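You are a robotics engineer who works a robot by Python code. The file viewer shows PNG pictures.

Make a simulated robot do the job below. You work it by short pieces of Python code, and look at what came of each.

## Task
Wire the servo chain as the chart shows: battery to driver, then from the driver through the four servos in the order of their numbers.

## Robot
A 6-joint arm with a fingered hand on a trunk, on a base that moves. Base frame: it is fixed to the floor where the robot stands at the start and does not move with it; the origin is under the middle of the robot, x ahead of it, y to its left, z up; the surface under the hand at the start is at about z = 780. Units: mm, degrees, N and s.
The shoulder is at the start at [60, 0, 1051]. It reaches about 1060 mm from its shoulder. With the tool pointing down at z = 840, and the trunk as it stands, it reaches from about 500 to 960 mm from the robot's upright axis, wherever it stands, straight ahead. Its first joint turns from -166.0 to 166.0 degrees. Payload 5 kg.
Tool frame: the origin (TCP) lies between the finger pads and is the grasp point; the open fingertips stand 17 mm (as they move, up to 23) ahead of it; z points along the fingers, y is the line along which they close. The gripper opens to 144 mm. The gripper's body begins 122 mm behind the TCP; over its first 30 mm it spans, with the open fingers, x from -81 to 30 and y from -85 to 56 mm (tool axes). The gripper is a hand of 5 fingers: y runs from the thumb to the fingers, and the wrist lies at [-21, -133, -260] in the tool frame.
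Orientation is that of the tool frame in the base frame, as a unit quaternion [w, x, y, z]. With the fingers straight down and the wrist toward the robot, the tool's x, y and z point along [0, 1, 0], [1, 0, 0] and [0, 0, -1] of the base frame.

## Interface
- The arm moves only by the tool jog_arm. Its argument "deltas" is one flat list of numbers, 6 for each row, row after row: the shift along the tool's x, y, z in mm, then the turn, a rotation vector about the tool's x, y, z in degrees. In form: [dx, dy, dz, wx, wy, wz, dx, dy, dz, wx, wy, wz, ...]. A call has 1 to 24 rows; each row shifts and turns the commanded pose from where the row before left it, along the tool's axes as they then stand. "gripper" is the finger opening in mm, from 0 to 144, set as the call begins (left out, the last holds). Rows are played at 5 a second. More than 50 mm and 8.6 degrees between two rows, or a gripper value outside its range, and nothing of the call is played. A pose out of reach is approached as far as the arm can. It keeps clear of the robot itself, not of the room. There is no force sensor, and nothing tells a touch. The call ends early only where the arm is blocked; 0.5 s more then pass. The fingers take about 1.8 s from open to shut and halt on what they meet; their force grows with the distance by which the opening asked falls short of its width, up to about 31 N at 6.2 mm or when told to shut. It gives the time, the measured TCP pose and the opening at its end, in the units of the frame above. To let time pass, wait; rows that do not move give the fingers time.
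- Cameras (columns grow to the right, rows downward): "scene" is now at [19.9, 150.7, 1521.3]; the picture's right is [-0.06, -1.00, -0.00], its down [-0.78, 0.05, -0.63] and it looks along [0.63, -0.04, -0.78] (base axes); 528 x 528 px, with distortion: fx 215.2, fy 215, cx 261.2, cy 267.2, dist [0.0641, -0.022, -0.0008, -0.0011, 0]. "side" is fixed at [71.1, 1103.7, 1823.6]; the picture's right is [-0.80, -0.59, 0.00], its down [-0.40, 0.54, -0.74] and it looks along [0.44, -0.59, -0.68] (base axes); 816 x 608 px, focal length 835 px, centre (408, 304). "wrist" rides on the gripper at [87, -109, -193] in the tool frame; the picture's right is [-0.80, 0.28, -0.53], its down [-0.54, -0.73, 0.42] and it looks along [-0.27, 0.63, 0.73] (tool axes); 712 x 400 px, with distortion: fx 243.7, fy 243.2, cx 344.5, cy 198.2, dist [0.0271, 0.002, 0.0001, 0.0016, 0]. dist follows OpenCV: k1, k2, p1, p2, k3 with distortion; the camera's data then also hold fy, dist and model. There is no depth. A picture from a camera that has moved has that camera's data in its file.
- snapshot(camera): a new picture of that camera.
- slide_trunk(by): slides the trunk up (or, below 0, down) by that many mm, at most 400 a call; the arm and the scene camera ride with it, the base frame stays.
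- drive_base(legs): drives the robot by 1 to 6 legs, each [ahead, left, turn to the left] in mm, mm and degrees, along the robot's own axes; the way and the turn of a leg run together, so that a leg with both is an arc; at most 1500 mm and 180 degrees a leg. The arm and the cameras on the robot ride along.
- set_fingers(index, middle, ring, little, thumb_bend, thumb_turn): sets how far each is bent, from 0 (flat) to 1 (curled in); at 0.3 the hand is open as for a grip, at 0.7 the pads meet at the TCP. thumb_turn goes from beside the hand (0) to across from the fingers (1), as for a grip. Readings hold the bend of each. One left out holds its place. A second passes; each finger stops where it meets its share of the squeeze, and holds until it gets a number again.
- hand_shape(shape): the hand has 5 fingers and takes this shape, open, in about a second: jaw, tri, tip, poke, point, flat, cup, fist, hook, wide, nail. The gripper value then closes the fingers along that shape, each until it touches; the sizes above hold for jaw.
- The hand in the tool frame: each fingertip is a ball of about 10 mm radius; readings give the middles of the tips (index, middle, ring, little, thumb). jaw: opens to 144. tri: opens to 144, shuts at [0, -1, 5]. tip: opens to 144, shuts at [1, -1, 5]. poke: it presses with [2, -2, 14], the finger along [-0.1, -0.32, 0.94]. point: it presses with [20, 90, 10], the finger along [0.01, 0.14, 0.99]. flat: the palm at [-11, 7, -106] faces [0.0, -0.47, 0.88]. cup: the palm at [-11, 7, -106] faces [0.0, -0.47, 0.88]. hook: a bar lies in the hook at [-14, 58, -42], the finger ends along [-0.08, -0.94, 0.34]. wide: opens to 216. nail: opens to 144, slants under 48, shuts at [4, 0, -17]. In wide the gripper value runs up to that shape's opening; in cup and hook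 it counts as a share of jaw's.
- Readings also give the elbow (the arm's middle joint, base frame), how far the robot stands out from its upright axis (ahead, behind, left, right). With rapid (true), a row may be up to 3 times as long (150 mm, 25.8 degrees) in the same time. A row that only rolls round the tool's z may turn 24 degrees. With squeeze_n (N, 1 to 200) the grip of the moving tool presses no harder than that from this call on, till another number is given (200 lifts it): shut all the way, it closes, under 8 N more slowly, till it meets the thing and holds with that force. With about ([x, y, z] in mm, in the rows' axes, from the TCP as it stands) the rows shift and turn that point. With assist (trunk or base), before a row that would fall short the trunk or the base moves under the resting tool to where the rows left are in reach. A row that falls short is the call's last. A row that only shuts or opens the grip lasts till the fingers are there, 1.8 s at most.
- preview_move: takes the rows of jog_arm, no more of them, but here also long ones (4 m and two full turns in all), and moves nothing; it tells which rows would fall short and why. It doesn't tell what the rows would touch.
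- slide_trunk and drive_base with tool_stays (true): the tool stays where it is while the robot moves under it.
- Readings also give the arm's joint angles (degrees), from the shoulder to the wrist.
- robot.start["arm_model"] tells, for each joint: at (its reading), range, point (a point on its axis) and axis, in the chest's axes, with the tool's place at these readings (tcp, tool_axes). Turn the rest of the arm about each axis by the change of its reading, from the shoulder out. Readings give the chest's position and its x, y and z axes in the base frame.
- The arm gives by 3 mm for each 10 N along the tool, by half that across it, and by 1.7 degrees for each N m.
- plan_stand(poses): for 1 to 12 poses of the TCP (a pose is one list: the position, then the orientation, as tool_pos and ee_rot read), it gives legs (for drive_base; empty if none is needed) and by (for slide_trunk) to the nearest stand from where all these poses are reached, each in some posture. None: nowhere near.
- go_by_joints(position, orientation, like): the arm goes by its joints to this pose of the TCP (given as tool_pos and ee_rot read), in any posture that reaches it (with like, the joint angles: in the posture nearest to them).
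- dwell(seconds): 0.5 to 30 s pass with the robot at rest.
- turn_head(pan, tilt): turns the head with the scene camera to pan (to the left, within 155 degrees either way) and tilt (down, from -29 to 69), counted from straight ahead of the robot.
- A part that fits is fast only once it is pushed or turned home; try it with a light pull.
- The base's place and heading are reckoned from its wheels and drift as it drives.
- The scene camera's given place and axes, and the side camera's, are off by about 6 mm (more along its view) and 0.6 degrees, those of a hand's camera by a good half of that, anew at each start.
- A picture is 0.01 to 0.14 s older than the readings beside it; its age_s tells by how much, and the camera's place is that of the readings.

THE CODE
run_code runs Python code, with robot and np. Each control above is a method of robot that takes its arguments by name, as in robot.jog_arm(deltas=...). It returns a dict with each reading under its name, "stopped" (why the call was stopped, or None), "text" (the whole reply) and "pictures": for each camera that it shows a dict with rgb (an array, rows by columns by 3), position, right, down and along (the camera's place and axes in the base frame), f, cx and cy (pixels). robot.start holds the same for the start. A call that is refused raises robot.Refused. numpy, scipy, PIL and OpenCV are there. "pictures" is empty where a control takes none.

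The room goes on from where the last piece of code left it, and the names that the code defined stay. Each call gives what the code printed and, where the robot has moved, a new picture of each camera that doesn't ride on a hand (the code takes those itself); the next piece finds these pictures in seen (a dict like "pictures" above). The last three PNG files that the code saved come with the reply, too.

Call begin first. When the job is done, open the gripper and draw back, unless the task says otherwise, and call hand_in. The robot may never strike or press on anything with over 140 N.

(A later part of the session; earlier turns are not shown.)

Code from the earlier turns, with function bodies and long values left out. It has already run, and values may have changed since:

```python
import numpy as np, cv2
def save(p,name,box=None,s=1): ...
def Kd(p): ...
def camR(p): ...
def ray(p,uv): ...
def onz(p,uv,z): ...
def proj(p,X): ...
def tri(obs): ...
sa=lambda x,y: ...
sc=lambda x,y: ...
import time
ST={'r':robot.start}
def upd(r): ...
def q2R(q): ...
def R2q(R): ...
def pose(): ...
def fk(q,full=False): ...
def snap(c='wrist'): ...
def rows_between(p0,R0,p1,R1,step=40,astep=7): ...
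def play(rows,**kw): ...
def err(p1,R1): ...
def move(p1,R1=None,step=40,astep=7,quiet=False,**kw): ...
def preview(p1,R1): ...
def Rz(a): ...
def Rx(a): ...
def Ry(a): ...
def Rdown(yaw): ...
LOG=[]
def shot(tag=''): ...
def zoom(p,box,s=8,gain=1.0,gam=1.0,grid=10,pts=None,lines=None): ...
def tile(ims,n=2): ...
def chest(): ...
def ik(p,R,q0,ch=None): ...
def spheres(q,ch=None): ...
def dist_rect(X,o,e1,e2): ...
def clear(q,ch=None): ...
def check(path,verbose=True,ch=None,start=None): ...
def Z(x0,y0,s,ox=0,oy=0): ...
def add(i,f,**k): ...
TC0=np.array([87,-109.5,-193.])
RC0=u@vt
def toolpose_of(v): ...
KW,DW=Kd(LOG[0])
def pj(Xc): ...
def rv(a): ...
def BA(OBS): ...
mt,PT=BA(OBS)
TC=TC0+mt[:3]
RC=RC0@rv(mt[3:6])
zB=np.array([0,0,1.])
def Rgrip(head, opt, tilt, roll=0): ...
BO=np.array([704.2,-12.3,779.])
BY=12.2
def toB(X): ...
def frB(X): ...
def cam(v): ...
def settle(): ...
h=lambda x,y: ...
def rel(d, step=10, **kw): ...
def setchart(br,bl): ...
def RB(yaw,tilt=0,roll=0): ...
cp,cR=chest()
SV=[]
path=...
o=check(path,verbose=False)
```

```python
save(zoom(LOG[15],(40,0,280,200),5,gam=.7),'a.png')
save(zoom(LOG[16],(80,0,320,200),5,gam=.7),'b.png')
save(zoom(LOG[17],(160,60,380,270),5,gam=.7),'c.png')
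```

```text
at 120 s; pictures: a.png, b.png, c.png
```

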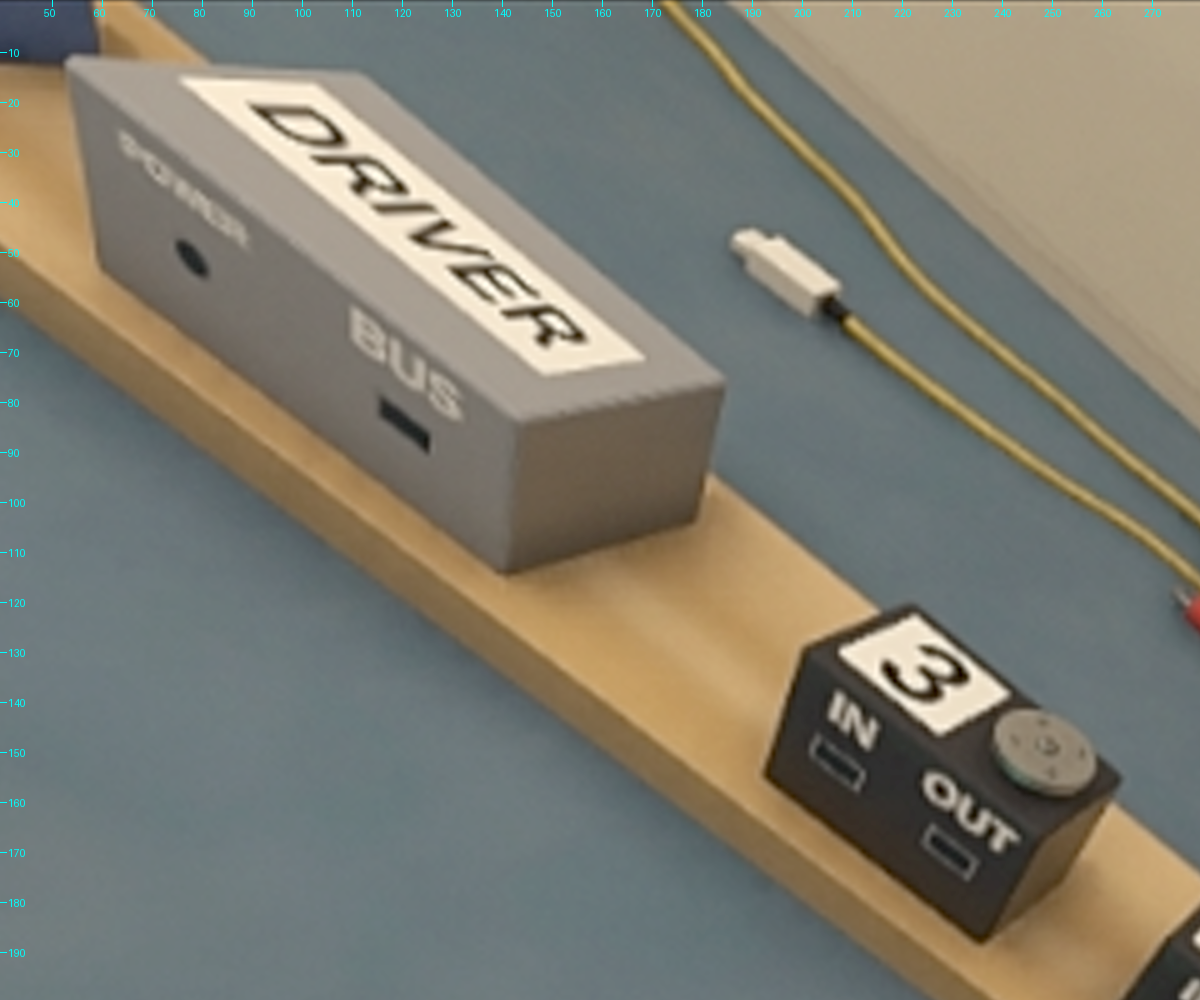

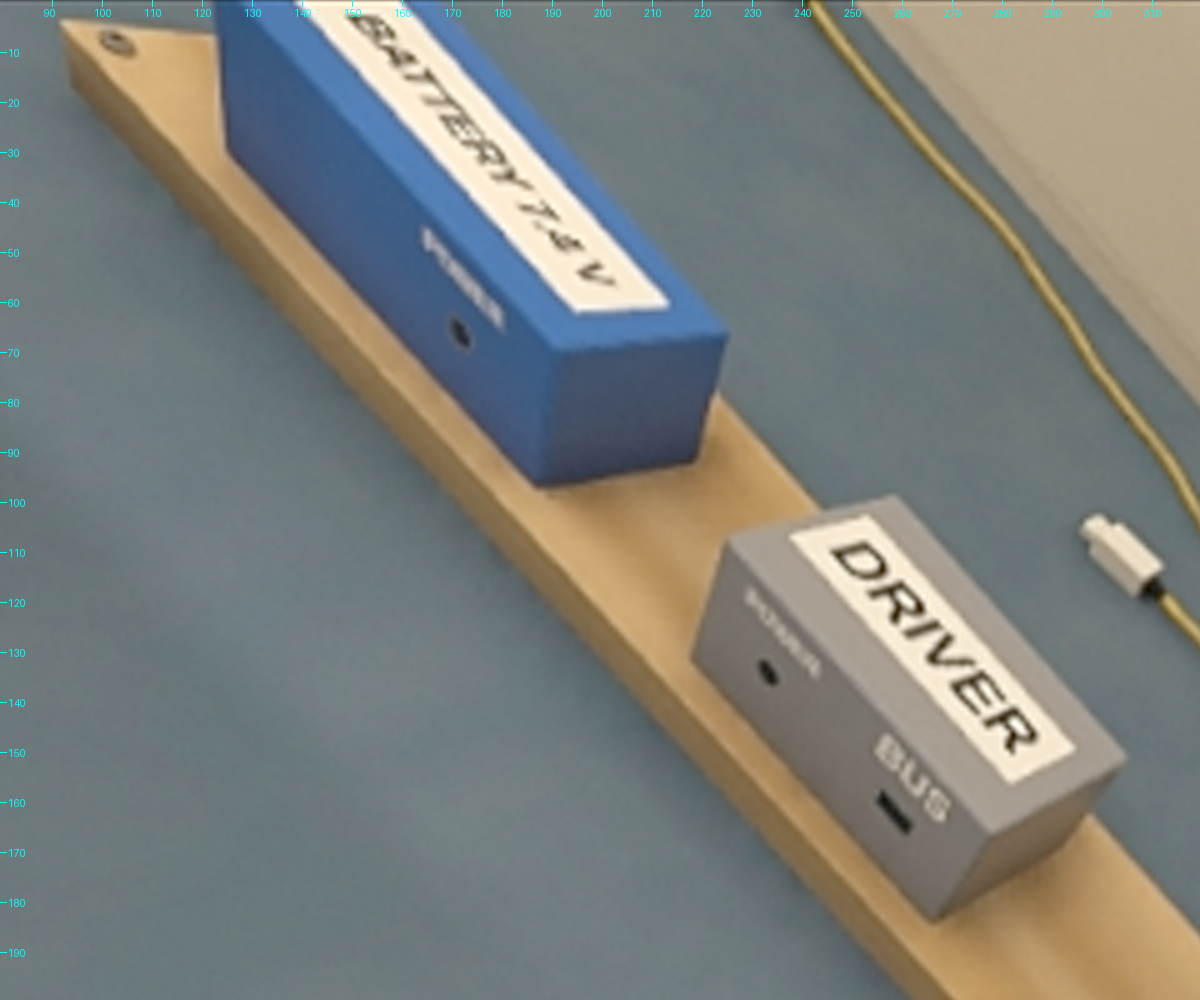

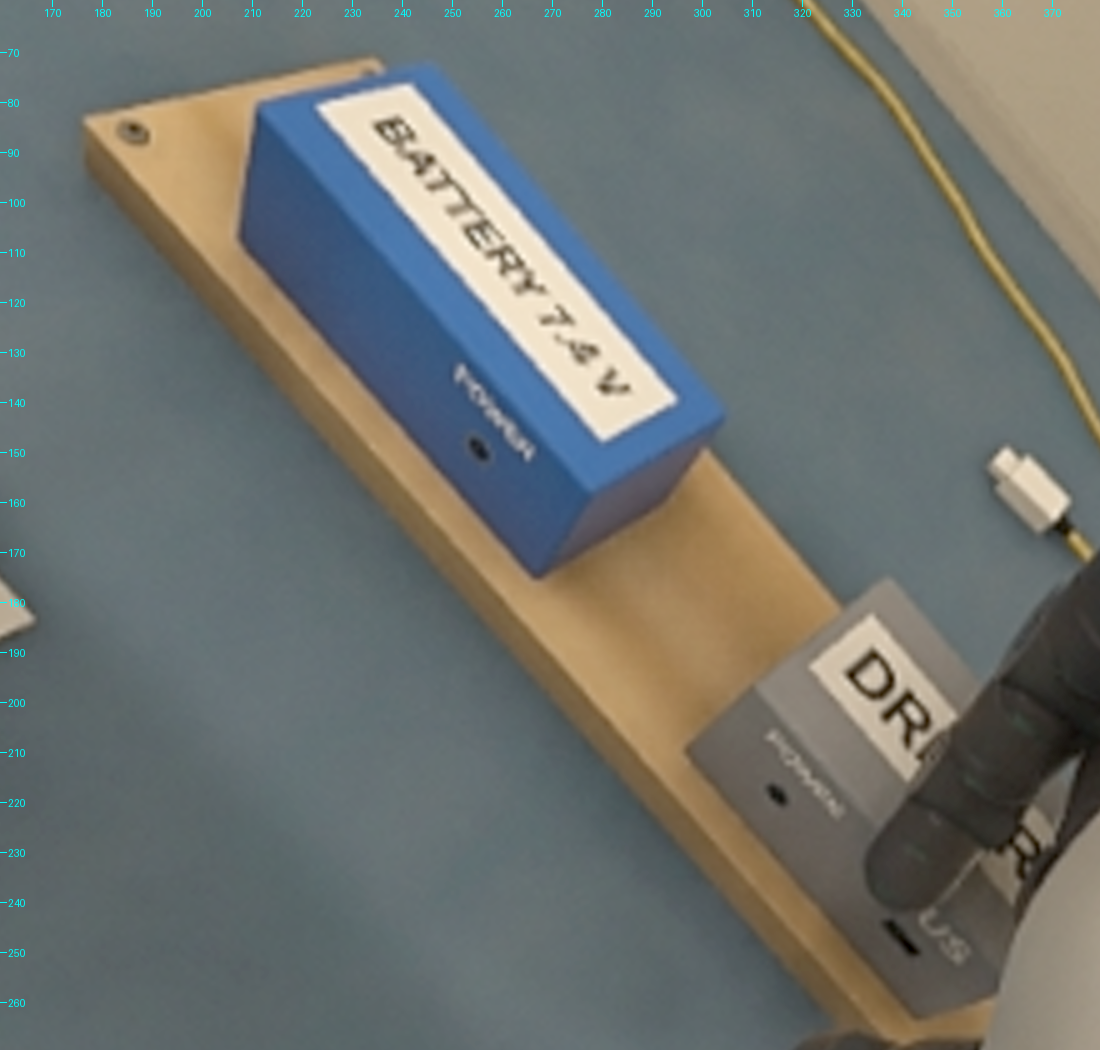

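```python
OBS=[]
add(15,Z(40,0,5),dP=(192,258),dB=(405,425),d_tfl=(65,56),d_tfr=(520,423),d_tbr=(727,381),d_tbl=(365,73),d_bfr=(505,575),d_bfl=(98,267),dl_a=(178,77),dl_b=(543,376),dl_c=(647,357),dl_d=(313,85))
add(16,Z(80,0,5),dP=(767,673),dB=(895,812),d_tfl=(726,541),d_tfr=(991,834),d_tbr=(1128,758),d_tbl=(895,495),d_bfr=(935,923),d_bfl=(690,660),dl_a=(788,535),dl_b=(1014,785),dl_c=(1077,747),dl_d=(866,513),
    bP=(460,333),b_tfr=(555,349),b_tbr=(729,331),b_bfr=(539,488),b_bfl=(226,150),bl_b=(576,313),bl_c=(671,305),bd=(59,21),scr=(116,43))
add(17,Z(160,60,5),dP=(777,795),dB=(901,937),d_tbl=(890,577),d_bfl=(685,750),d_bfr=(920,1018),dl_a=(807,661),dl_d=(873,613),bP=(479,449),b_tfr=(592,491),b_tbr=(727,415),b_bfr=(538,579),b_bfl=(238,238),bl_b=(603,443),bl_c=(679,399),bd=(83,119),scr=(133,132))
for n in sorted({o[1] for o in OBS}):
    X,e=tri([(cam(LOG[i]),uv) for i,m,uv in OBS if m==n]);print(n,toB(X),e)
f=Z(160,60,5);print([toB(onz(cam(LOG[17]),f(*x),779+56)) for x in((314,106),(412,83),(603,443),(679,399),(258,103),(434,62))])
f=Z(40,0,5);print([toB(onz(cam(LOG[15]),f(*x),779+60)) for x in((837,653),(944,736),(1011,691),(919,613),(804,649),(914,603),(1123,779))])
for k in 'l2a l2b l2c l2d s2bl s2br s2tbl s2tbr in2 out2 in4 out4 bdF bdB bdF0'.split():print(k,toB(PT[k]))
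```

```text
bP [ -2.3 536.8  38.6] [0. 0.]
b_bfl [ -2.1 612.6  18.7] [0.2 0.2]
b_bfr [ -0.7 510.3  18.4] [0. 0.]
b_tbr [ 42.2 510.4  59.9] [0.3 0.3]
b_tfr [ -1.1 510.4  59.1] [0.3 0.3]
bd [-10.8 650.5  16.7] [0.1 0.1]
bl_b [  8.6 517.8  60.7] [0.1 0.1]
bl_c [ 33.1 518.7  60.5] [0. 0.]
dB [  0.3 391.3  36.5] [0.6 0.6 0.6]
dP [ -0.6 435.1  37.1] [0.8 0.5 0.6]
d_bfl [  0.3 457.   16.4] [0.4 0.4 0. ]
d_bfr [  2.4 369.3  15.3] [0.3 0.3 0.4]
d_tbl [ 50.4 457.3  58.8] [1.3 0.8 0.7]
d_tbr [ 54.6 370.9  55.3] [0.5 0.5]
d_tfl [ -0.5 455.8  59.2] [0.8 0.8]
d_tfr [  4.  370.5  54.3] [0.4 0.4]
dl_a [ 14.7 454.   58.3] [0.8 0.5 0.4]
dl_b [ 15.2 377.   58.3] [0. 0.]
dl_c [ 41.3 379.   57. ] [0.4 0.4]
dl_d [ 37.4 453.3  59.4] [0.7 1.  0.4]
scr [ -4.  644.3  17.7] [0.2 0.2]
[array([ 11.5, 612.1,  56. ]), array([ 36.7, 612.2,  56. ]), array([ 11.9, 519.4,  56. ]), array([ 37. , 520.2,  56. ]), array([  1. , 615.4,  56. ]), array([ 46. , 616.1,  56. ])]
[array([  4.7, 297.4,  60. ]), array([  5.6, 271.1,  60. ]), array([ 30.2, 272.7,  60. ]), array([ 30.7, 298.5,  60. ]), array([ -0.3, 301. ,  60. ]), array([ 32.2, 301.2,  60. ]), array([ 31.5, 241.6,  60. ])]
l2a [ 5.3 11.4 59.7]
l2b [  4.7 -15.5  60.3]
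l2c [ 30.7 -14.9  60.1]
l2d [28.5 11.7 60.9]
s2bl [ 2.1 15.3 16.9]
s2br [  1.2 -45.1  19. ]
s2tbl [32.8 15.  59.4]
s2tbr [ 33.4 -44.8  58.6]
in2 [-0.1 -0.  38.2]
out2 [ -0.  -29.7  38.6]
in4 [-0.1 94.8 38. ]
out4 [ 0.  64.8 38.2]
bdF [ -6.7 -99.5  16.3]
bdB [ 66.6 -98.   19. ]
bdF0 [ -5.7 -99.2   0.5]
at 120 s; pictures: none, as the robot has not moved
```

```python
from scipy.ndimage import map_coordinates, gaussian_filter
MP=dict(bn0=-9,bn1=67,bu0=-99,bu1=651,bz=16,sp=95,sw=60,sd=32,sz=60,ln0=4.7,ln1=30.5,lu0=-.5,lu1=26.5,
        du0=370,du1=456,dd=52,dz=58,dln0=14.5,dln1=40,dlu0=377,dlu1=452,tu0=511,tu1=613,td=44,tz=58,tln0=9.5,tln1=34.5,tlu0=518.5,tlu1=610)
def boxes(m):
    B=[((m['bn0'],m['bu0'],0),(m['bn1'],m['bu1'],m['bz']))]
    for k in range(4):
        uc=-15+m['sp']*k;B.append(((0,uc-m['sw']/2,m['bz']),(m['sd'],uc+m['sw']/2,m['sz'])))
    B.append(((0,m['du0'],m['bz']),(m['dd'],m['du1'],m['dz'])));B.append(((0,m['tu0'],m['bz']),(m['td'],m['tu1'],m['tz'])))
    return np.array(B,float)
def box_edges(lo,hi):
    E=[];N=[];c=np.array([lo,hi],float)
    for ax in range(3):
        i,j=[k for k in range(3) if k!=ax]
        for a_ in(0,1):
            for b_ in(0,1):
                p=np.zeros(3);p[i]=c[a_,i];p[j]=c[b_,j];q=p.copy();p[ax]=c[0,ax];q[ax]=c[1,ax]
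                n1=np.zeros(3);n1[i]=2*a_-1;n2=np.zeros(3);n2[j]=2*b_-1
                E.append((p,q));N.append((n1,n2))
    return E,N
def model_edges(m):
    E=[];N=[];Wt=[]
    for k,(lo,hi) in enumerate(boxes(m)):
        e,n=box_edges(lo,hi);E+=e;N+=n;Wt+=[(.3 if (k==0 and x[0][2]==0 and x[1][2]==0) else 1.) for x in e]
    L=[(m['ln0'],m['ln1'],-15+m['sp']*k+m['lu0'],-15+m['sp']*k+m['lu1'],m['sz']+.3) for k in range(4)]+[(m['dln0'],m['dln1'],m['dlu0'],m['dlu1'],m['dz']+.3),(m['tln0'],m['tln1'],m['tlu0'],m['tlu1'],m['tz']+.3)]
    for n0,n1,u0,u1,z in L:
        c=[(n0,u0,z),(n1,u0,z),(n1,u1,z),(n0,u1,z)]
        for i in range(4):E.append((np.array(c[i]),np.array(c[(i+1)%4])));N.append((zB,zB));Wt.append(1.)
    return np.array(E,float),np.array(N,float),np.array(Wt)
def occluded(X,c,B):
    d=c-X;o=np.zeros(len(X),bool);d=np.where(abs(d)<1e-9,1e-9,d)
    for lo,hi in B:
        t0=(lo+.3-X)/d;t1=(hi-.3-X)/d;tn=np.minimum(t0,t1).max(1);tf=np.maximum(t0,t1).min(1)
        o|=(tf>np.maximum(tn,0))&(tn<1)
    return o
def horns(m): return [(np.array([4,-15+m['sp']*k-28,m['sz']]),np.array([29,-15+m['sp']*k-3,m['sz']+7])) for k in range(4)]
HM=np.zeros((400,712),np.uint8)
cv2.fillPoly(HM,[np.array([(712,245),(690,246),(600,197),(430,128),(410,133),(398,143),(365,165),(345,190),(325,222),(327,246),(345,252),(340,261),(310,262),(308,296),(335,308),(355,320),(385,324),(464,284),(500,350),(548,400),(712,400)])],1)
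def edge_search(img,uv,nrm,rng=2.5,ch=None):
    s=np.arange(-rng-1,rng+1.01,.25);tg=np.stack([-nrm[:,1],nrm[:,0]],1)
    prof=0
    for o in(-.7,0,.7):
        P_=uv[:,None]+nrm[:,None]*s[None,:,None]+tg[:,None]*o
        prof=prof+np.stack([map_coordinates(img[k],[P_[...,1],P_[...,0]],order=3,prefilter=False,mode='nearest') for k in range(len(img))],-1)/3
    g=np.linalg.norm(prof[:,4:]-prof[:,:-4],axis=-1);ss=s[2:-2]
    pk=np.zeros_like(g,bool);pk[:,1:-1]=(g[:,1:-1]>=g[:,:-2])&(g[:,1:-1]>g[:,2:])
    sc_=np.where(pk,g*np.exp(-.5*(ss/(rng*.6))**2),0);i=sc_.argmax(1);ok=sc_.max(1)>0;i=np.clip(i,1,len(ss)-2);r=np.arange(len(uv))
    a_,b_,c_=g[r,i-1],g[r,i],g[r,i+1];off=ss[i]+.25*.5*(a_-c_)/np.minimum(a_-2*b_+c_,-1e-9)
    return off,b_*ok
from scipy.ndimage import spline_filter
def prep(v):
    if 'spl' not in v: v['spl']=[spline_filter(v['rgb'][...,k].astype(float),3) for k in range(3)]
    return v['spl']
def measure(v,c,R,E,N,Wt,B,rng=2.5,mask=None,thr=8,sp=2.5,end=1.8):
    # c,R: camera in the model frame
    mask=HM if mask is None else mask;idx=[];ts=[]
    for k,(p,q) in enumerate(E):
        vd=c-(p+q)/2;vd/=np.linalg.norm(vd);f=N[k]@vd
        if f.max()<.1:continue
        a_=(np.array([p,q])-c)@R
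        if a_[:,2].max()<30:continue
        zc=max(a_[:,2].mean(),100);d=q-p;L=np.linalg.norm(d-(d@vd)*vd)*243/zc
        if L<2*end+.5:continue
        n=int((L-2*end)/sp)+1;t=np.linspace(end/L,1-end/L,n) if n>1 else np.array([.5]);idx+=[k]*n;ts+=list(t)
    idx=np.array(idx,int);ts=np.array(ts)
    if len(idx)==0:return None
    X=E[idx,0]+(E[idx,1]-E[idx,0])*ts[:,None];Xc=(X-c)@R
    ok=(Xc[:,2]>50)&(abs(Xc[:,0])<1.6*Xc[:,2])&(abs(Xc[:,1])<Xc[:,2]);idx,ts,X,Xc=idx[ok],ts[ok],X[ok],Xc[ok]
    uv=pj(Xc);ok=(uv[:,0]>4)&(uv[:,0]<707)&(uv[:,1]>4)&(uv[:,1]<395);idx,ts,X,uv=idx[ok],ts[ok],X[ok],uv[ok]
    ok=(mask[np.round(uv[:,1]).astype(int),np.round(uv[:,0]).astype(int)]==0)&~occluded(X,c,B);idx,ts,X,uv=idx[ok],ts[ok],X[ok],uv[ok]
    if len(idx)==0:return None
    d=E[idx,1]-E[idx,0];d/=np.linalg.norm(d,axis=1)[:,None];tg=pj((X+d*.5-c)@R)-uv;tg/=np.linalg.norm(tg,axis=1)[:,None];nr=np.stack([-tg[:,1],tg[:,0]],1)
    off,g=edge_search(prep(v),uv,nr,rng);ok=g>thr
    w=Wt[idx]*np.clip(g/30,.3,1)
    return dict(idx=idx[ok],t=ts[ok],uv=(uv+nr*off[:,None])[ok],n=nr[ok],w=w[ok])
def eres(M,E,c,R):
    X=E[M['idx'],0]+(E[M['idx'],1]-E[M['idx'],0])*M['t'][:,None]
    return ((pj((X-c)@R)-M['uv'])*M['n']).sum(1)
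def gn(f,x,it=6,eps=1e-3):
    # f returns (residuals, robust flags)
    for _ in range(it):
        r,rb=f(x);w=np.where(rb,1/np.sqrt(1+(r/1.5)**2),1.)
        J=np.stack([(f(x+eps*e)[0]-r)/eps for e in np.eye(len(x))],1)*w[:,None]
        H=J.T@J;dx=-np.linalg.solve(H+1e-9*np.eye(len(x)),J.T@(r*w));x=x+dx
        if abs(dx).max()<.003:break
    return x,np.linalg.inv(H+1e-9*np.eye(len(x)))
def bigfit(groups,rngs=(4,2.5,1.5,1.5)):
    global TC,RC,MP
    keys=list(MP);m0=np.array([MP[k] for k in keys],float);views=[(g,LOG[i]) for g,ids in enumerate(groups) for i in ids];G=len(groups);TP=[toolpose_of(v) for g,v in views]
    x=np.r_[np.zeros(6),m0,np.zeros(6*G+6*len(views))];o1=6+len(keys);o2=o1+6*G
    def un(x):
        m=dict(zip(keys,x[6:o1]));tc=TC0+x[:3];Rc=RC0@rv(x[3:6]);cams=[]
        for k,(g,v) in enumerate(views):
            b=x[o1+6*g:o1+6*g+6];Rb=Rz(BY)@rv(b[3:]);ob=BO+b[:3];d=x[o2+6*k:o2+6*k+6];p,R=TP[k];R=rv(d[3:])@R
            cams.append((Rb.T@(p+d[:3]+R@tc-ob),Rb.T@R@Rc))
        return m,cams
    x[:6]=mt
    for rng in rngs:
        m,cams=un(x);E,N,Wt=model_edges(m);B=list(boxes(m))+horns(m)
        Ms=[measure(v,c,R,E,N,Wt,B,rng) for (g,v),(c,R) in zip(views,cams)]
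        def f(x):
            m,cams=un(x);E=model_edges(m)[0]
            pr=np.r_[x[:3]/3,x[3:6]/.4,(x[6:o1]-m0)/3,(x[o1:o2].reshape(-1,6)/[20,20,5,.15,.15,3]).ravel(),(x[o2:].reshape(-1,6)/[.5,.5,.5,.1,.1,.1]).ravel()]
            r=np.concatenate([eres(M,E,c,R)*M['w']/.3 for M,(c,R) in zip(Ms,cams)])
            return np.r_[pr,r],np.r_[np.zeros(len(pr),bool),np.ones(len(r),bool)]
        x,cov=gn(f,x,4);r=f(x);print(rng,r[1].sum(),np.median(abs(r[0][r[1]]))*.3)
    m,cams=un(x)
    print('mount',np.round(x[:6],2).tolist(),np.round(np.sqrt(np.diag(cov))[:6],2).tolist());print({k:round(float(v),2) for k,v in m.items()})
    print('board',np.round(x[o1:o2].reshape(-1,6),2).tolist());print(np.round(x[o2:].reshape(-1,6),2).tolist())
    for (g,v),cm in zip(views,cams):v['cb']=cm
    return x[:6],m,x[o1:o2].reshape(-1,6)
t=time.time();mt2,m2,bp=bigfit([[0,1,2,3,4,5],list(range(14,24))]);print(time.time()-t)
def overlay(v,c,R,E,box,s=6,extra=None,**k):
    L=[]
    for p,q in E:
        X=(np.linspace(p,q,8)-c)@R
        if X[:,2].min()>30 and (abs(X[:,0]/X[:,2])<1.7).all():L.append(pj(X))
    return zoom(v,box,s,lines=L+(extra or []),**k)
save(overlay(LOG[15],*LOG[15]['cb'],model_edges(m2)[0],(40,0,340,250),4.5,gam=.7),'a.png')
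```

```text
4 8344 0.14997177454867072
2.5 8363 0.11866855589607483
1.5 8347 0.10389903980085488
1.5 8361 0.09991528305000164
mount [0.12, 0.65, -1.4, 0.05, 0.66, -0.0] [0.28, 0.29, 0.73, 0.05, 0.04, 0.05]
{'bn0': -9.43, 'bn1': 67.52, 'bu0': -99.5, 'bu1': 648.93, 'bz': 14.56, 'sp': 94.87, 'sw': 61.42, 'sd': 30.54, 'sz': 56.93, 'ln0': 5.43, 'ln1': 29.69, 'lu0': 0.21, 'lu1': 26.6, 'du0': 365.15, 'du1': 454.06, 'dd': 50.97, 'dz': 57.2, 'dln0': 14.17, 'dln1': 38.1, 'dlu0': 373.8, 'dlu1': 450.09, 'tu0': 507.81, 'tu1': 611.53, 'td': 44.93, 'tz': 57.18, 'tln0': 11.25, 'tln1': 35.41, 'tlu0': 516.33, 'tlu1': 607.98}
board [[2.21, 1.09, 1.07, 0.08, -0.75, 0.52], [3.4, 4.13, 0.86, 0.01, -0.83, 0.48]]
[[0.12, 0.14, 0.77, 0.02, 0.06, 0.09], [-0.47, 0.23, -0.14, -0.1, -0.09, -0.1], [-0.23, -0.18, 0.08, -0.0, -0.03, 0.06], [0.22, -0.26, -0.19, -0.08, 0.05, -0.02], [0.48, -0.63, -0.14, 0.05, 0.06, -0.02], [-0.11, 0.71, -0.38, 0.07, 0.2, 0.03], [-0.35, -0.39, 1.19, -0.07, -0.04, -0.04], [-0.19, 0.36, -0.06, -0.02, -0.11, 0.03], [0.31, -1.13, -0.61, 0.18, 0.01, 0.08], [0.25, 0.0, -0.42, 0.12, 0.07, 0.15], [-0.19, 0.29, 0.29, -0.01, -0.06, -0.01], [-0.13, 0.17, -0.7, 0.11, -0.09, -0.02], [-0.19, 0.34, -0.12, -0.07, 0.21, -0.01], [-0.54, 0.15, -0.6, 0.01, -0.02, -0.06], [0.1, -0.17, 0.69, 0.03, -0.14, -0.01], [0.92, 0.38, 0.33, -0.12, 0.59, 0.05]]
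17.73518180847168
at 120 s; pictures: a.png
```

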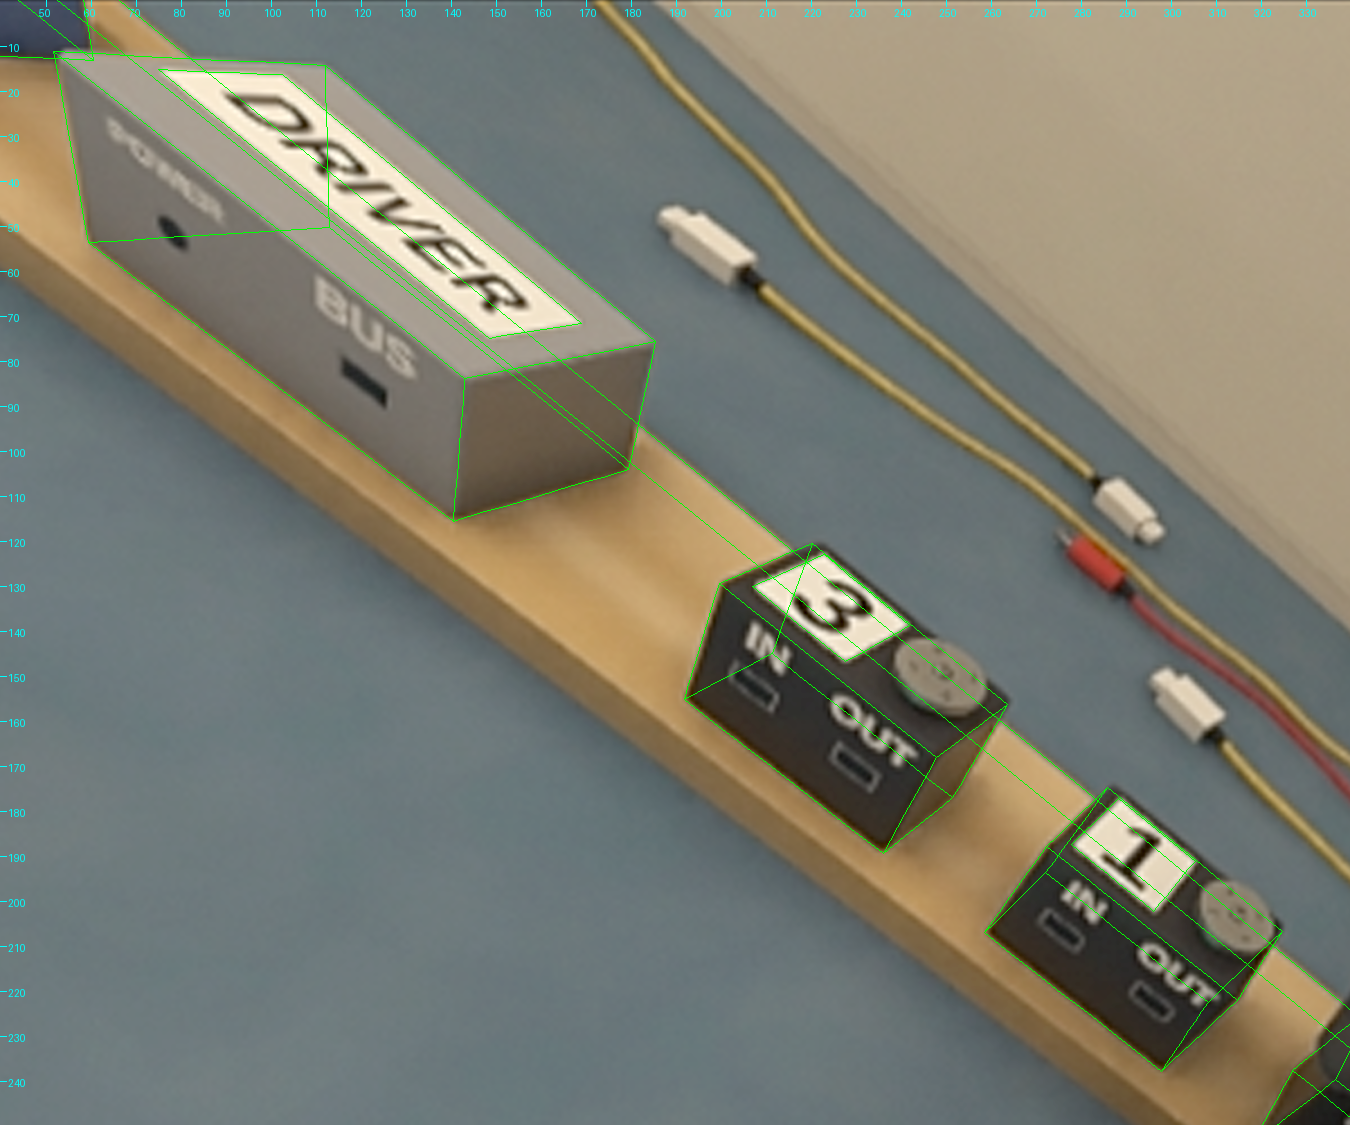

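```python
import inspect
MP=dict(m2);MP['lh']=.6;MP['sz']=58;MP['dz']=58;MP['tz']=58;MP['bz']=15
def model_edges(m):
    E=[];N=[];Wt=[]
    for k,(lo,hi) in enumerate(boxes(m)):
        e,n=box_edges(lo,hi);E+=e;N+=n;Wt+=[(.15 if (k==0 and x[0][2]==0 and x[1][2]==0) else (.5 if k==0 else 1.)) for x in e]
    L=[(m['ln0'],m['ln1'],-15+m['sp']*k+m['lu0'],-15+m['sp']*k+m['lu1'],m['sz']+m['lh']) for k in range(4)]+[(m['dln0'],m['dln1'],m['dlu0'],m['dlu1'],m['dz']+m['lh']),(m['tln0'],m['tln1'],m['tlu0'],m['tlu1'],m['tz']+m['lh'])]
    for n0,n1,u0,u1,z in L:
        c=[(n0,u0,z),(n1,u0,z),(n1,u1,z),(n0,u1,z)]
        for i in range(4):E.append((np.array(c[i]),np.array(c[(i+1)%4])));N.append((zB,zB));Wt.append(1.)
    return np.array(E,float),np.array(N,float),np.array(Wt)
def bigfit(groups,rngs=(4,2.5,1.5,1.5),sig=.6):
    keys=list(MP);m0=np.array([MP[k] for k in keys],float);views=[(g,LOG[i]) for g,ids in enumerate(groups) for i in ids];G=len(groups);TP=[toolpose_of(v) for g,v in views]
    x=np.r_[np.zeros(6),m0,np.zeros(6*G+6*len(views))];o1=6+len(keys);o2=o1+6*G
    def un(x):
        m=dict(zip(keys,x[6:o1]));tc=TC0+x[:3];Rc=RC0@rv(x[3:6]);cams=[]
        for k,(g,v) in enumerate(views):
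            b=x[o1+6*g:o1+6*g+6];Rb=Rz(BY)@rv(b[3:]);ob=BO+b[:3];d=x[o2+6*k:o2+6*k+6];p,R=TP[k];R=rv(d[3:])@R
            cams.append((Rb.T@(p+d[:3]+R@tc-ob),Rb.T@R@Rc))
        return m,cams
    x[:6]=mt
    for rng in rngs:
        m,cams=un(x);E,N,Wt=model_edges(m);B=list(boxes(m))+horns(m)
        Ms=[measure(v,c,R,E,N,Wt,B,rng) for (g,v),(c,R) in zip(views,cams)]
        def f(x):
            m,cams=un(x);E=model_edges(m)[0]
            pr=np.r_[x[:3]/3,x[3:6]/.4,(x[6:o1]-m0)/3,(x[o1:o2].reshape(-1,6)/[20,20,5,.02,.02,3]).ravel(),(x[o2:].reshape(-1,6)/[.5,.5,.5,.1,.1,.1]).ravel()]
            r=np.concatenate([eres(M,E,c,R)*M['w'] for M,(c,R) in zip(Ms,cams)]);r=r/np.sqrt(np.sqrt(1+(r/.4)**2))/sig
            return np.r_[pr,r],np.r_[np.zeros(len(pr),bool),np.ones(len(r),bool)]
        x,cov=gn(f,x,4);r=f(x);print(rng,r[1].sum(),np.median(abs(r[0][r[1]]))*sig)
    m,cams=un(x)
    print('mount',np.round(x[:6],2).tolist(),np.round(np.sqrt(np.diag(cov))[:6],2).tolist());print({k:round(float(v),2) for k,v in m.items()})
    print('board',np.round(x[o1:o2].reshape(-1,6),2).tolist());print('view sd',np.round(x[o2:].reshape(-1,6).std(0),2).tolist())
    for (g,v),cm in zip(views,cams):v['cb']=cm
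    return x[:6],m,x[o1:o2].reshape(-1,6)
mt2,m2,bp=bigfit([[0,1,2,3,4,5],list(range(14,24))])
def rect(v,c,R,u0,u1,z0,z1,s=10,n=0.):
    U,Zz=np.meshgrid(np.arange(u1,u0,-1/s),np.arange(z1,z0,-1/s));X=np.stack([U*0+n,U,Zz],-1);uv=pj((X-c)@R).astype(np.float32)
    return cv2.remap(v['rgb'],uv[...,0],uv[...,1],cv2.INTER_CUBIC)
def rectg(v,uc,w=35,s=6,gam=.6):
    im=(255*(rect(v,*v['cb'],uc-w,uc+w,12,62,s)/255.)**gam).astype(np.uint8).copy()
    for z in(37,):
        for x in range(0,im.shape[1],12): im[int((62-z)*s),x:x+2]=(0,255,0)
    for u in(-15,15):
        for y in range(0,im.shape[0],12): im[y:y+2,int((w-u)*s)]=(0,255,0)
    return im
save(tile([rectg(LOG[1],-15),rectg(LOG[2],-15),rectg(LOG[14],-15),rectg(LOG[1],80),rectg(LOG[14],80),rectg(LOG[16],80),rectg(LOG[14],175),rectg(LOG[15],175),rectg(LOG[22],175),rectg(LOG[15],270),rectg(LOG[19],270),rectg(LOG[22],270)],3),'a.png')
```

```text
4 8312 0.11437470015618871
2.5 8394 0.08934418454157224
1.5 8375 0.08282161369753462
1.5 8347 0.0821892606143323
mount [-0.49, 1.06, -1.07, 0.06, 0.55, -0.0] [0.32, 0.33, 0.77, 0.05, 0.05, 0.06]
{'bn0': -9.43, 'bn1': 68.19, 'bu0': -99.53, 'bu1': 647.88, 'bz': 14.42, 'sp': 94.97, 'sw': 61.4, 'sd': 32.47, 'sz': 54.32, 'ln0': 4.8, 'ln1': 29.28, 'lu0': -0.12, 'lu1': 26.17, 'du0': 365.33, 'du1': 454.08, 'dd': 51.41, 'dz': 56.05, 'dln0': 12.71, 'dln1': 36.72, 'dlu0': 373.22, 'dlu1': 448.75, 'tu0': 507.63, 'tu1': 610.95, 'td': 45.28, 'tz': 56.27, 'tln0': 9.23, 'tln1': 33.39, 'tlu0': 514.72, 'tlu1': 605.54, 'lh': 2.88}
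board [[1.4, 1.07, 1.61, 0.0, -0.01, 0.49], [3.04, 4.14, 1.13, 0.01, -0.01, 0.52]]
view sd [0.2, 0.34, 0.3, 0.04, 0.03, 0.04]
at 120 s; pictures: a.png
```

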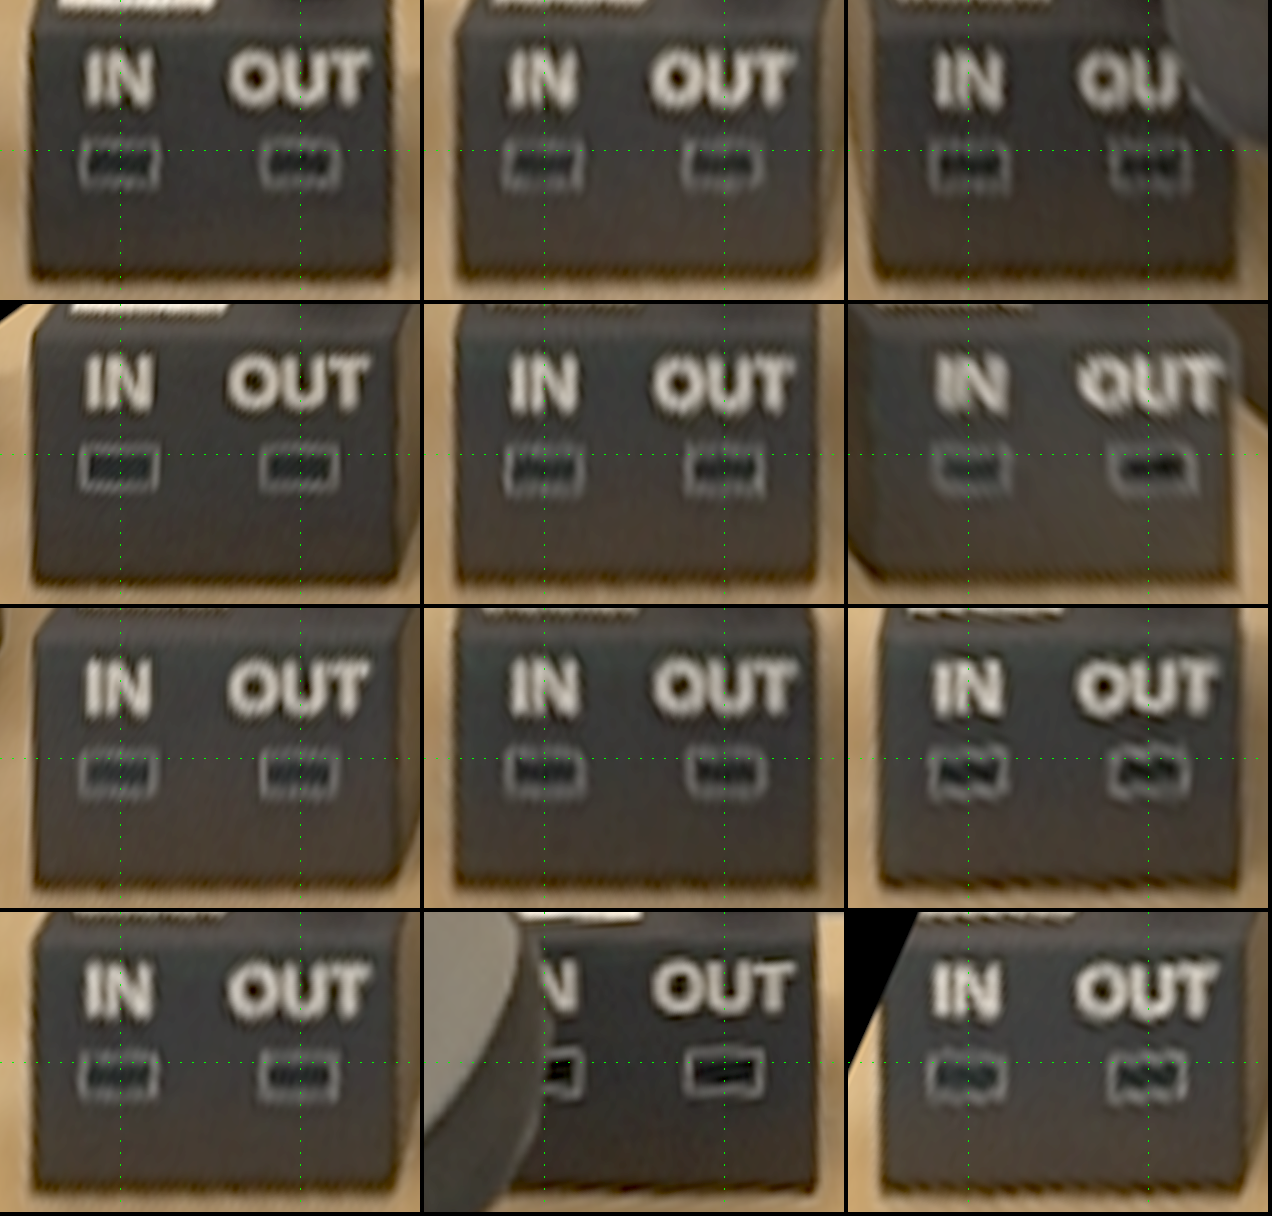

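```python
MP=dict(m2);mt=mt2;TC=TC0+mt[:3];RC=RC0@rv(mt[3:6])
BO=BO+bp[1,:3];BY=BY+bp[1,5];nB=Rz(BY)@np.array([1.,0,0]);uB=Rz(BY)@np.array([0,1.,0]);print(BO,BY)
def gray(im): return im.astype(np.float32).mean(2)
def rmask(v,c,R,u0,u1,z0,z1,s,n=0.,mask=None):
    U,Zz=np.meshgrid(np.arange(u1,u0,-1/s),np.arange(z1,z0,-1/s));Xc=(np.stack([U*0+n,U,Zz],-1)-c)@R;uv=pj(Xc).astype(np.float32)
    return (cv2.remap(1-(HM if mask is None else mask),uv[...,0],uv[...,1],cv2.INTER_NEAREST)>0)&(Xc[...,2]>50)&(abs(Xc[...,0]/Xc[...,2])<1.6)
def shift(a_,b_):
    w=np.eye(2,3,dtype=np.float32);cc,w=cv2.findTransformECC(a_,b_,w,cv2.MOTION_TRANSLATION,(3,50,1e-5),None,5);return w[:,2],cc
def facefit(ucs,w,z0,z1,n0=0.):
    items=[]
    for i in list(range(6))+list(range(14,24)):
        v=LOG[i];c,R=v['cb']
        for uc in ucs:
            d=np.array([0,uc,40])-c
            if d[0]/np.linalg.norm(d)>.25 and np.linalg.norm(d)<430 and rmask(v,c,R,uc-w,uc+w,z0,z1,2).all():items.append((i,uc,d))
    n=n0
    for it in range(3):
        ims=[gray(rect(LOG[i],*LOG[i]['cb'],uc-w,uc+w,z0,z1,6,n)) for i,uc,d in items];ims=[(m-m.mean())/m.std() for m in ims];T=np.mean(ims,0)
        sh=np.array([-shift(T,m)[0]/6 for m in ims]);sl=np.array([d[1:]/d[0] for i,uc,d in items]);sl0=sl-sl.mean(0)
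        dn=-(sl0*(sh-sh.mean(0))).sum()/(sl0**2).sum();n+=dn
    print('n',round(n,2),'count',len(items),'resid',np.round(sh.std(0),2).tolist(),{uc:np.round(np.mean([s for s,x in zip(sh,items) if x[1]==uc],0),2).tolist() for uc in ucs})
    return n,T
nS,TS=facefit([-15,80,175,270],27.5,26,55)
nD,TD=facefit([410],42,26,54);nT,TT=facefit([535],22,26,54)
def show(T,s=2): return cv2.resize(np.repeat(np.clip((T-T.min())/(T.max()-T.min())*255,0,255).astype(np.uint8)[...,None],3,2),None,fx=s,fy=s)
save(tile([show(TS),show(TD),show(TT)],1),'a.png')
def symc(T,x,y,wx,wy):
    # centre of point symmetry near pixel x,y
    for _ in range(3):
        p=cv2.getRectSubPix(T.astype(np.float32),(2*wx+1,2*wy+1),(x,y));s_,cc=shift(p,p[::-1,::-1].copy());x-=s_[0]/2;y-=s_[1]/2
    return x,y
for T,uc,w,z1,L in((TS,0,27.5,55,[(15,8),(-15,8)]),(TD,410,42,54,[(432,6),(387.5,8)]),(TT,535,22,54,[(533,6)])):
    for u,ww in L:
        x,y=symc(T,(uc+w-u)*6,(z1-34.6)*6,ww*6,33);print(round(uc+w-x/6,2),round(z1-y/6,2))
```

```text
[707.2  -8.2 780.1] 12.722095957092828
n -0.45 count 13 resid [0.05999999865889549, 0.09000000357627869] {-15: [0.05000000074505806, 0.07000000029802322], 80: [0.009999999776482582, -0.05999999865889549], 175: [-0.07000000029802322, -0.029999999329447746], 270: [0.009999999776482582, 0.05999999865889549]}
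n -0.97 count 2 resid [0.009999999776482582, 0.019999999552965164] {410: [-0.0, -0.0]}
n -1.02 count 2 resid [0.019999999552965164, 0.0] {535: [0.009999999776482582, -0.0]}
15.0 35.18
-15.03 35.22
431.5 35.99
Traceback (most recent call last):
  File "code33", line 35, in <module>
    x,y=symc(T,(uc+w-u)*6,(z1-34.6)*6,ww*6,33);print(round(uc+w-x/6,2),round(z1-y/6,2))
        ~~~~^^^^^^^^^^^^^^^^^^^^^^^^^^^^^^^^^^
  File "code33", line 31, in symc
    p=cv2.getRectSubPix(T.astype(np.float32),(2*wx+1,2*wy+1),(x,y));s_,cc=shift(p,p[::-1,::-1].copy());x-=s_[0]/2;y-=s_[1]/2
                                                                          ~~~~~^^^^^^^^^^^^^^^^^^^^^^^
  File "code33", line 9, in shift
    w=np.eye(2,3,dtype=np.float32);cc,w=cv2.findTransformECC(a_,b_,w,cv2.MOTION_TRANSLATION,(3,50,1e-5),None,5);return w[:,2],cc
                                        ~~~~~~~~~~~~~~~~~~~~^^^^^^^^^^^^^^^^^^^^^^^^^^^^^^^^^^^^^^^^^^^^^^^^^^^
cv2.error: OpenCV(4.12.0) /io/opencv/modules/video/src/ecc.cpp:589: error: (-7:Iterations do not converge) The algorithm stopped before its convergence. The correlation is going to be minimized. Images may be uncorrelated or non-overlapped in function 'findTransformECC'
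at 120 s; pictures: a.png
```

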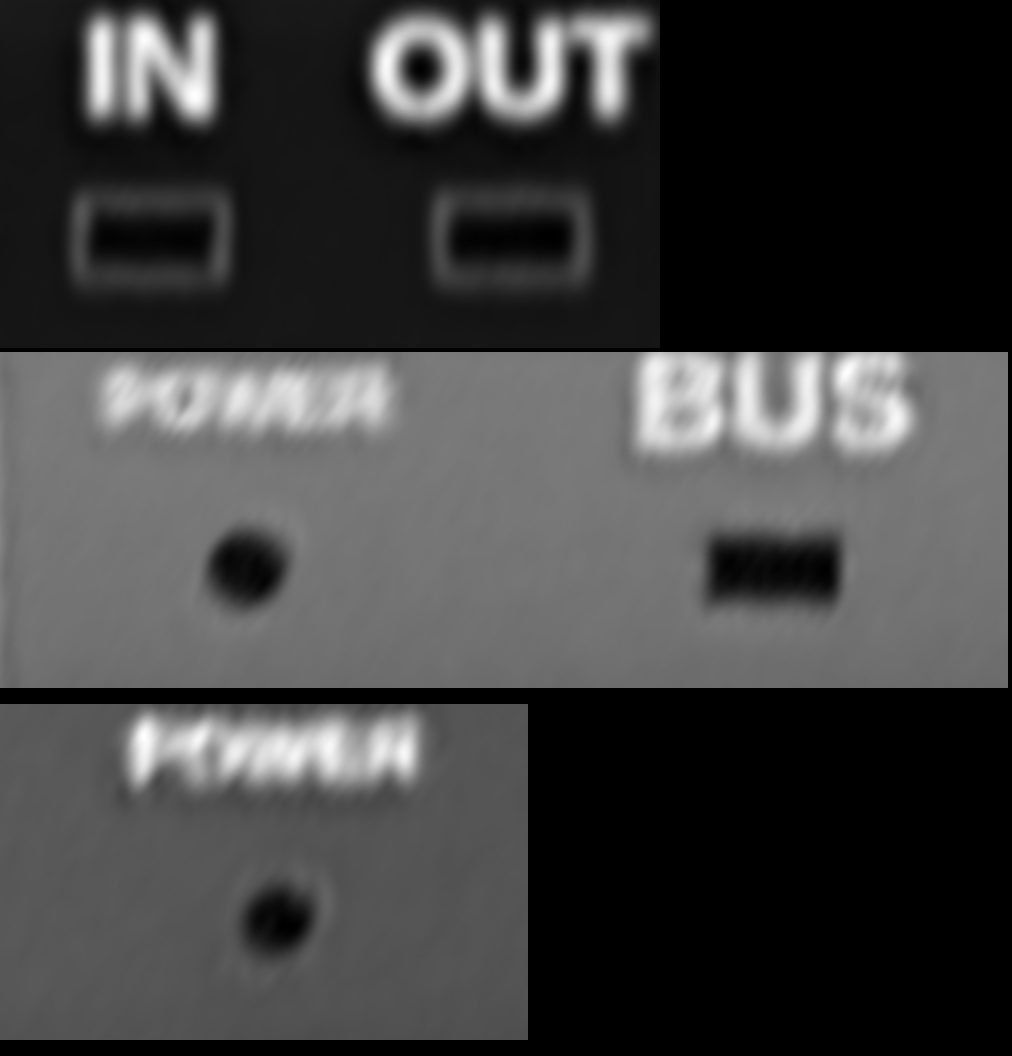

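```python
SOCK={'2OUT':-30.,'2IN':0.,'4OUT':65.,'4IN':95.,'1OUT':160.,'1IN':190.,'3OUT':255.,'3IN':285.,'BUS':387.4,'DPOW':431.5,'BAT':533.7};SZ=35.2;SN=-.45
PP=dict(L=22.,W=14.,H=9.,l=8.,w=10.,h=5.)
# plug frame: origin at the body's front face, x along the nose, z up
def plug_boxes(m): return [(np.array([-m['L'],-m['W']/2,-m['H']/2]),np.array([0,m['W']/2,m['H']/2])),(np.array([0,-m['w']/2,-m['h']/2]),np.array([m['l'],m['w']/2,m['h']/2]))]
def plug_edges(m):
    E=[];N=[]
    for k,(lo,hi) in enumerate(plug_boxes(m)):
        for e,n in zip(*box_edges(lo,hi)):
            if k==1 and e[0][0]==0 and e[1][0]==0:continue
            E.append(e);N.append(n)
    return np.array(E),np.array(N),np.ones(len(E))
def Rypr(y,p=0,r=0): return Rz(y)@Ry(p)@Rx(r)
def plug_meas(v,c,R,E,N,Wt,m,rng,mask=None):
    # silhouette edges count fully, inner ones little
    w=Wt.copy()
    for k in range(len(E)):
        vd=c-E[k].mean(0);f=N[k]@vd/np.linalg.norm(vd)
        if f.min()>0: w[k]=.3
    return measure(v,c,R,E,N,w,plug_boxes(m),rng,mask=mask,thr=12,sp=1.2,end=1.3)
def fit_dims(sets):
    keys=list(PP);x=np.r_[[PP[k] for k in keys],np.concatenate([s[1] for s in sets])];x0=x.copy()
    for rng in(3,2,1.3,1.3):
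        def cams(x):
            o=[]
            for j,(ids,_) in enumerate(sets):
                y=x[6+6*j:12+6*j];Rp=Rypr(*y[3:])
                for i in ids:c,R=LOG[i]['cb'];o.append((LOG[i],Rp.T@(c-y[:3]),Rp.T@R))
            return o
        m=dict(zip(keys,x));E,N,Wt=plug_edges(m);Ms=[plug_meas(v,c,R,E,N,Wt,m,rng) for v,c,R in cams(x)]
        def f(x):
            E=plug_edges(dict(zip(keys,x)))[0];r=np.concatenate([eres(M,E,c,R)*M['w']/.25 for M,(v,c,R) in zip(Ms,cams(x)) if M]);pr=(x-x0)/5
            return np.r_[pr,r],np.r_[np.zeros(len(pr),bool),np.ones(len(r),bool)]
        x,cov=gn(f,x)
    print(np.round(x[:6],2).tolist(),np.round(x[6:].reshape(-1,6),2).tolist());m=dict(zip(keys,x))
    ims=[]
    for v,c,R in cams(x):
        u0,v0=pj((np.array([-7,0,0])-c)@R);ims.append(overlay(v,c,R,plug_edges(m)[0],(u0-30,v0-22,u0+30,v0+22),6,grid=0))
    save(tile(ims,4),'a.png');return m
def cbray(v,uv,z):
    c,R=v['cb'];n=cv2.undistortPointsIter(np.array([[uv]],float),KW,DW,None,None,(3,50,1e-9))[0,0];d=R@np.r_[n,1];return c+d*(z-c[2])/d[2]
def init2(v,uvF,uvB,z=8):
    F=cbray(v,uvF,z);Bk=cbray(v,uvB,z);d=F-Bk;return np.r_[F[:2],4.,np.degrees(np.arctan2(d[1],d[0])),0,0]
i1=init2(LOG[3],(87.5,354.5),(128,340));i2=init2(LOG[23],(70,116),(98,116));i3=init2(LOG[23],(286,148),(300,150));print(i1,i2,i3)
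pm=fit_dims([([0,1,2,3,4],i1),([15,16,17,23],i2),([14,15,22,23],i3)])
```

```text
[-217.4 -144.4    4.   179.9    0.     0. ] [171.2 455.3   4.   99.7   0.    0. ] [149.7 222.1   4.   84.8   0.    0. ]
[21.61, 13.8, 8.64, 7.1, 10.1, 3.45] [[-217.68, -143.92, 2.87, 180.17, -0.1, 0.76], [175.35, 457.74, 2.61, 97.02, -0.03, -1.7], [155.06, 223.34, 2.58, 79.91, 1.21, -2.66]]
at 120 s; pictures: a.png
```

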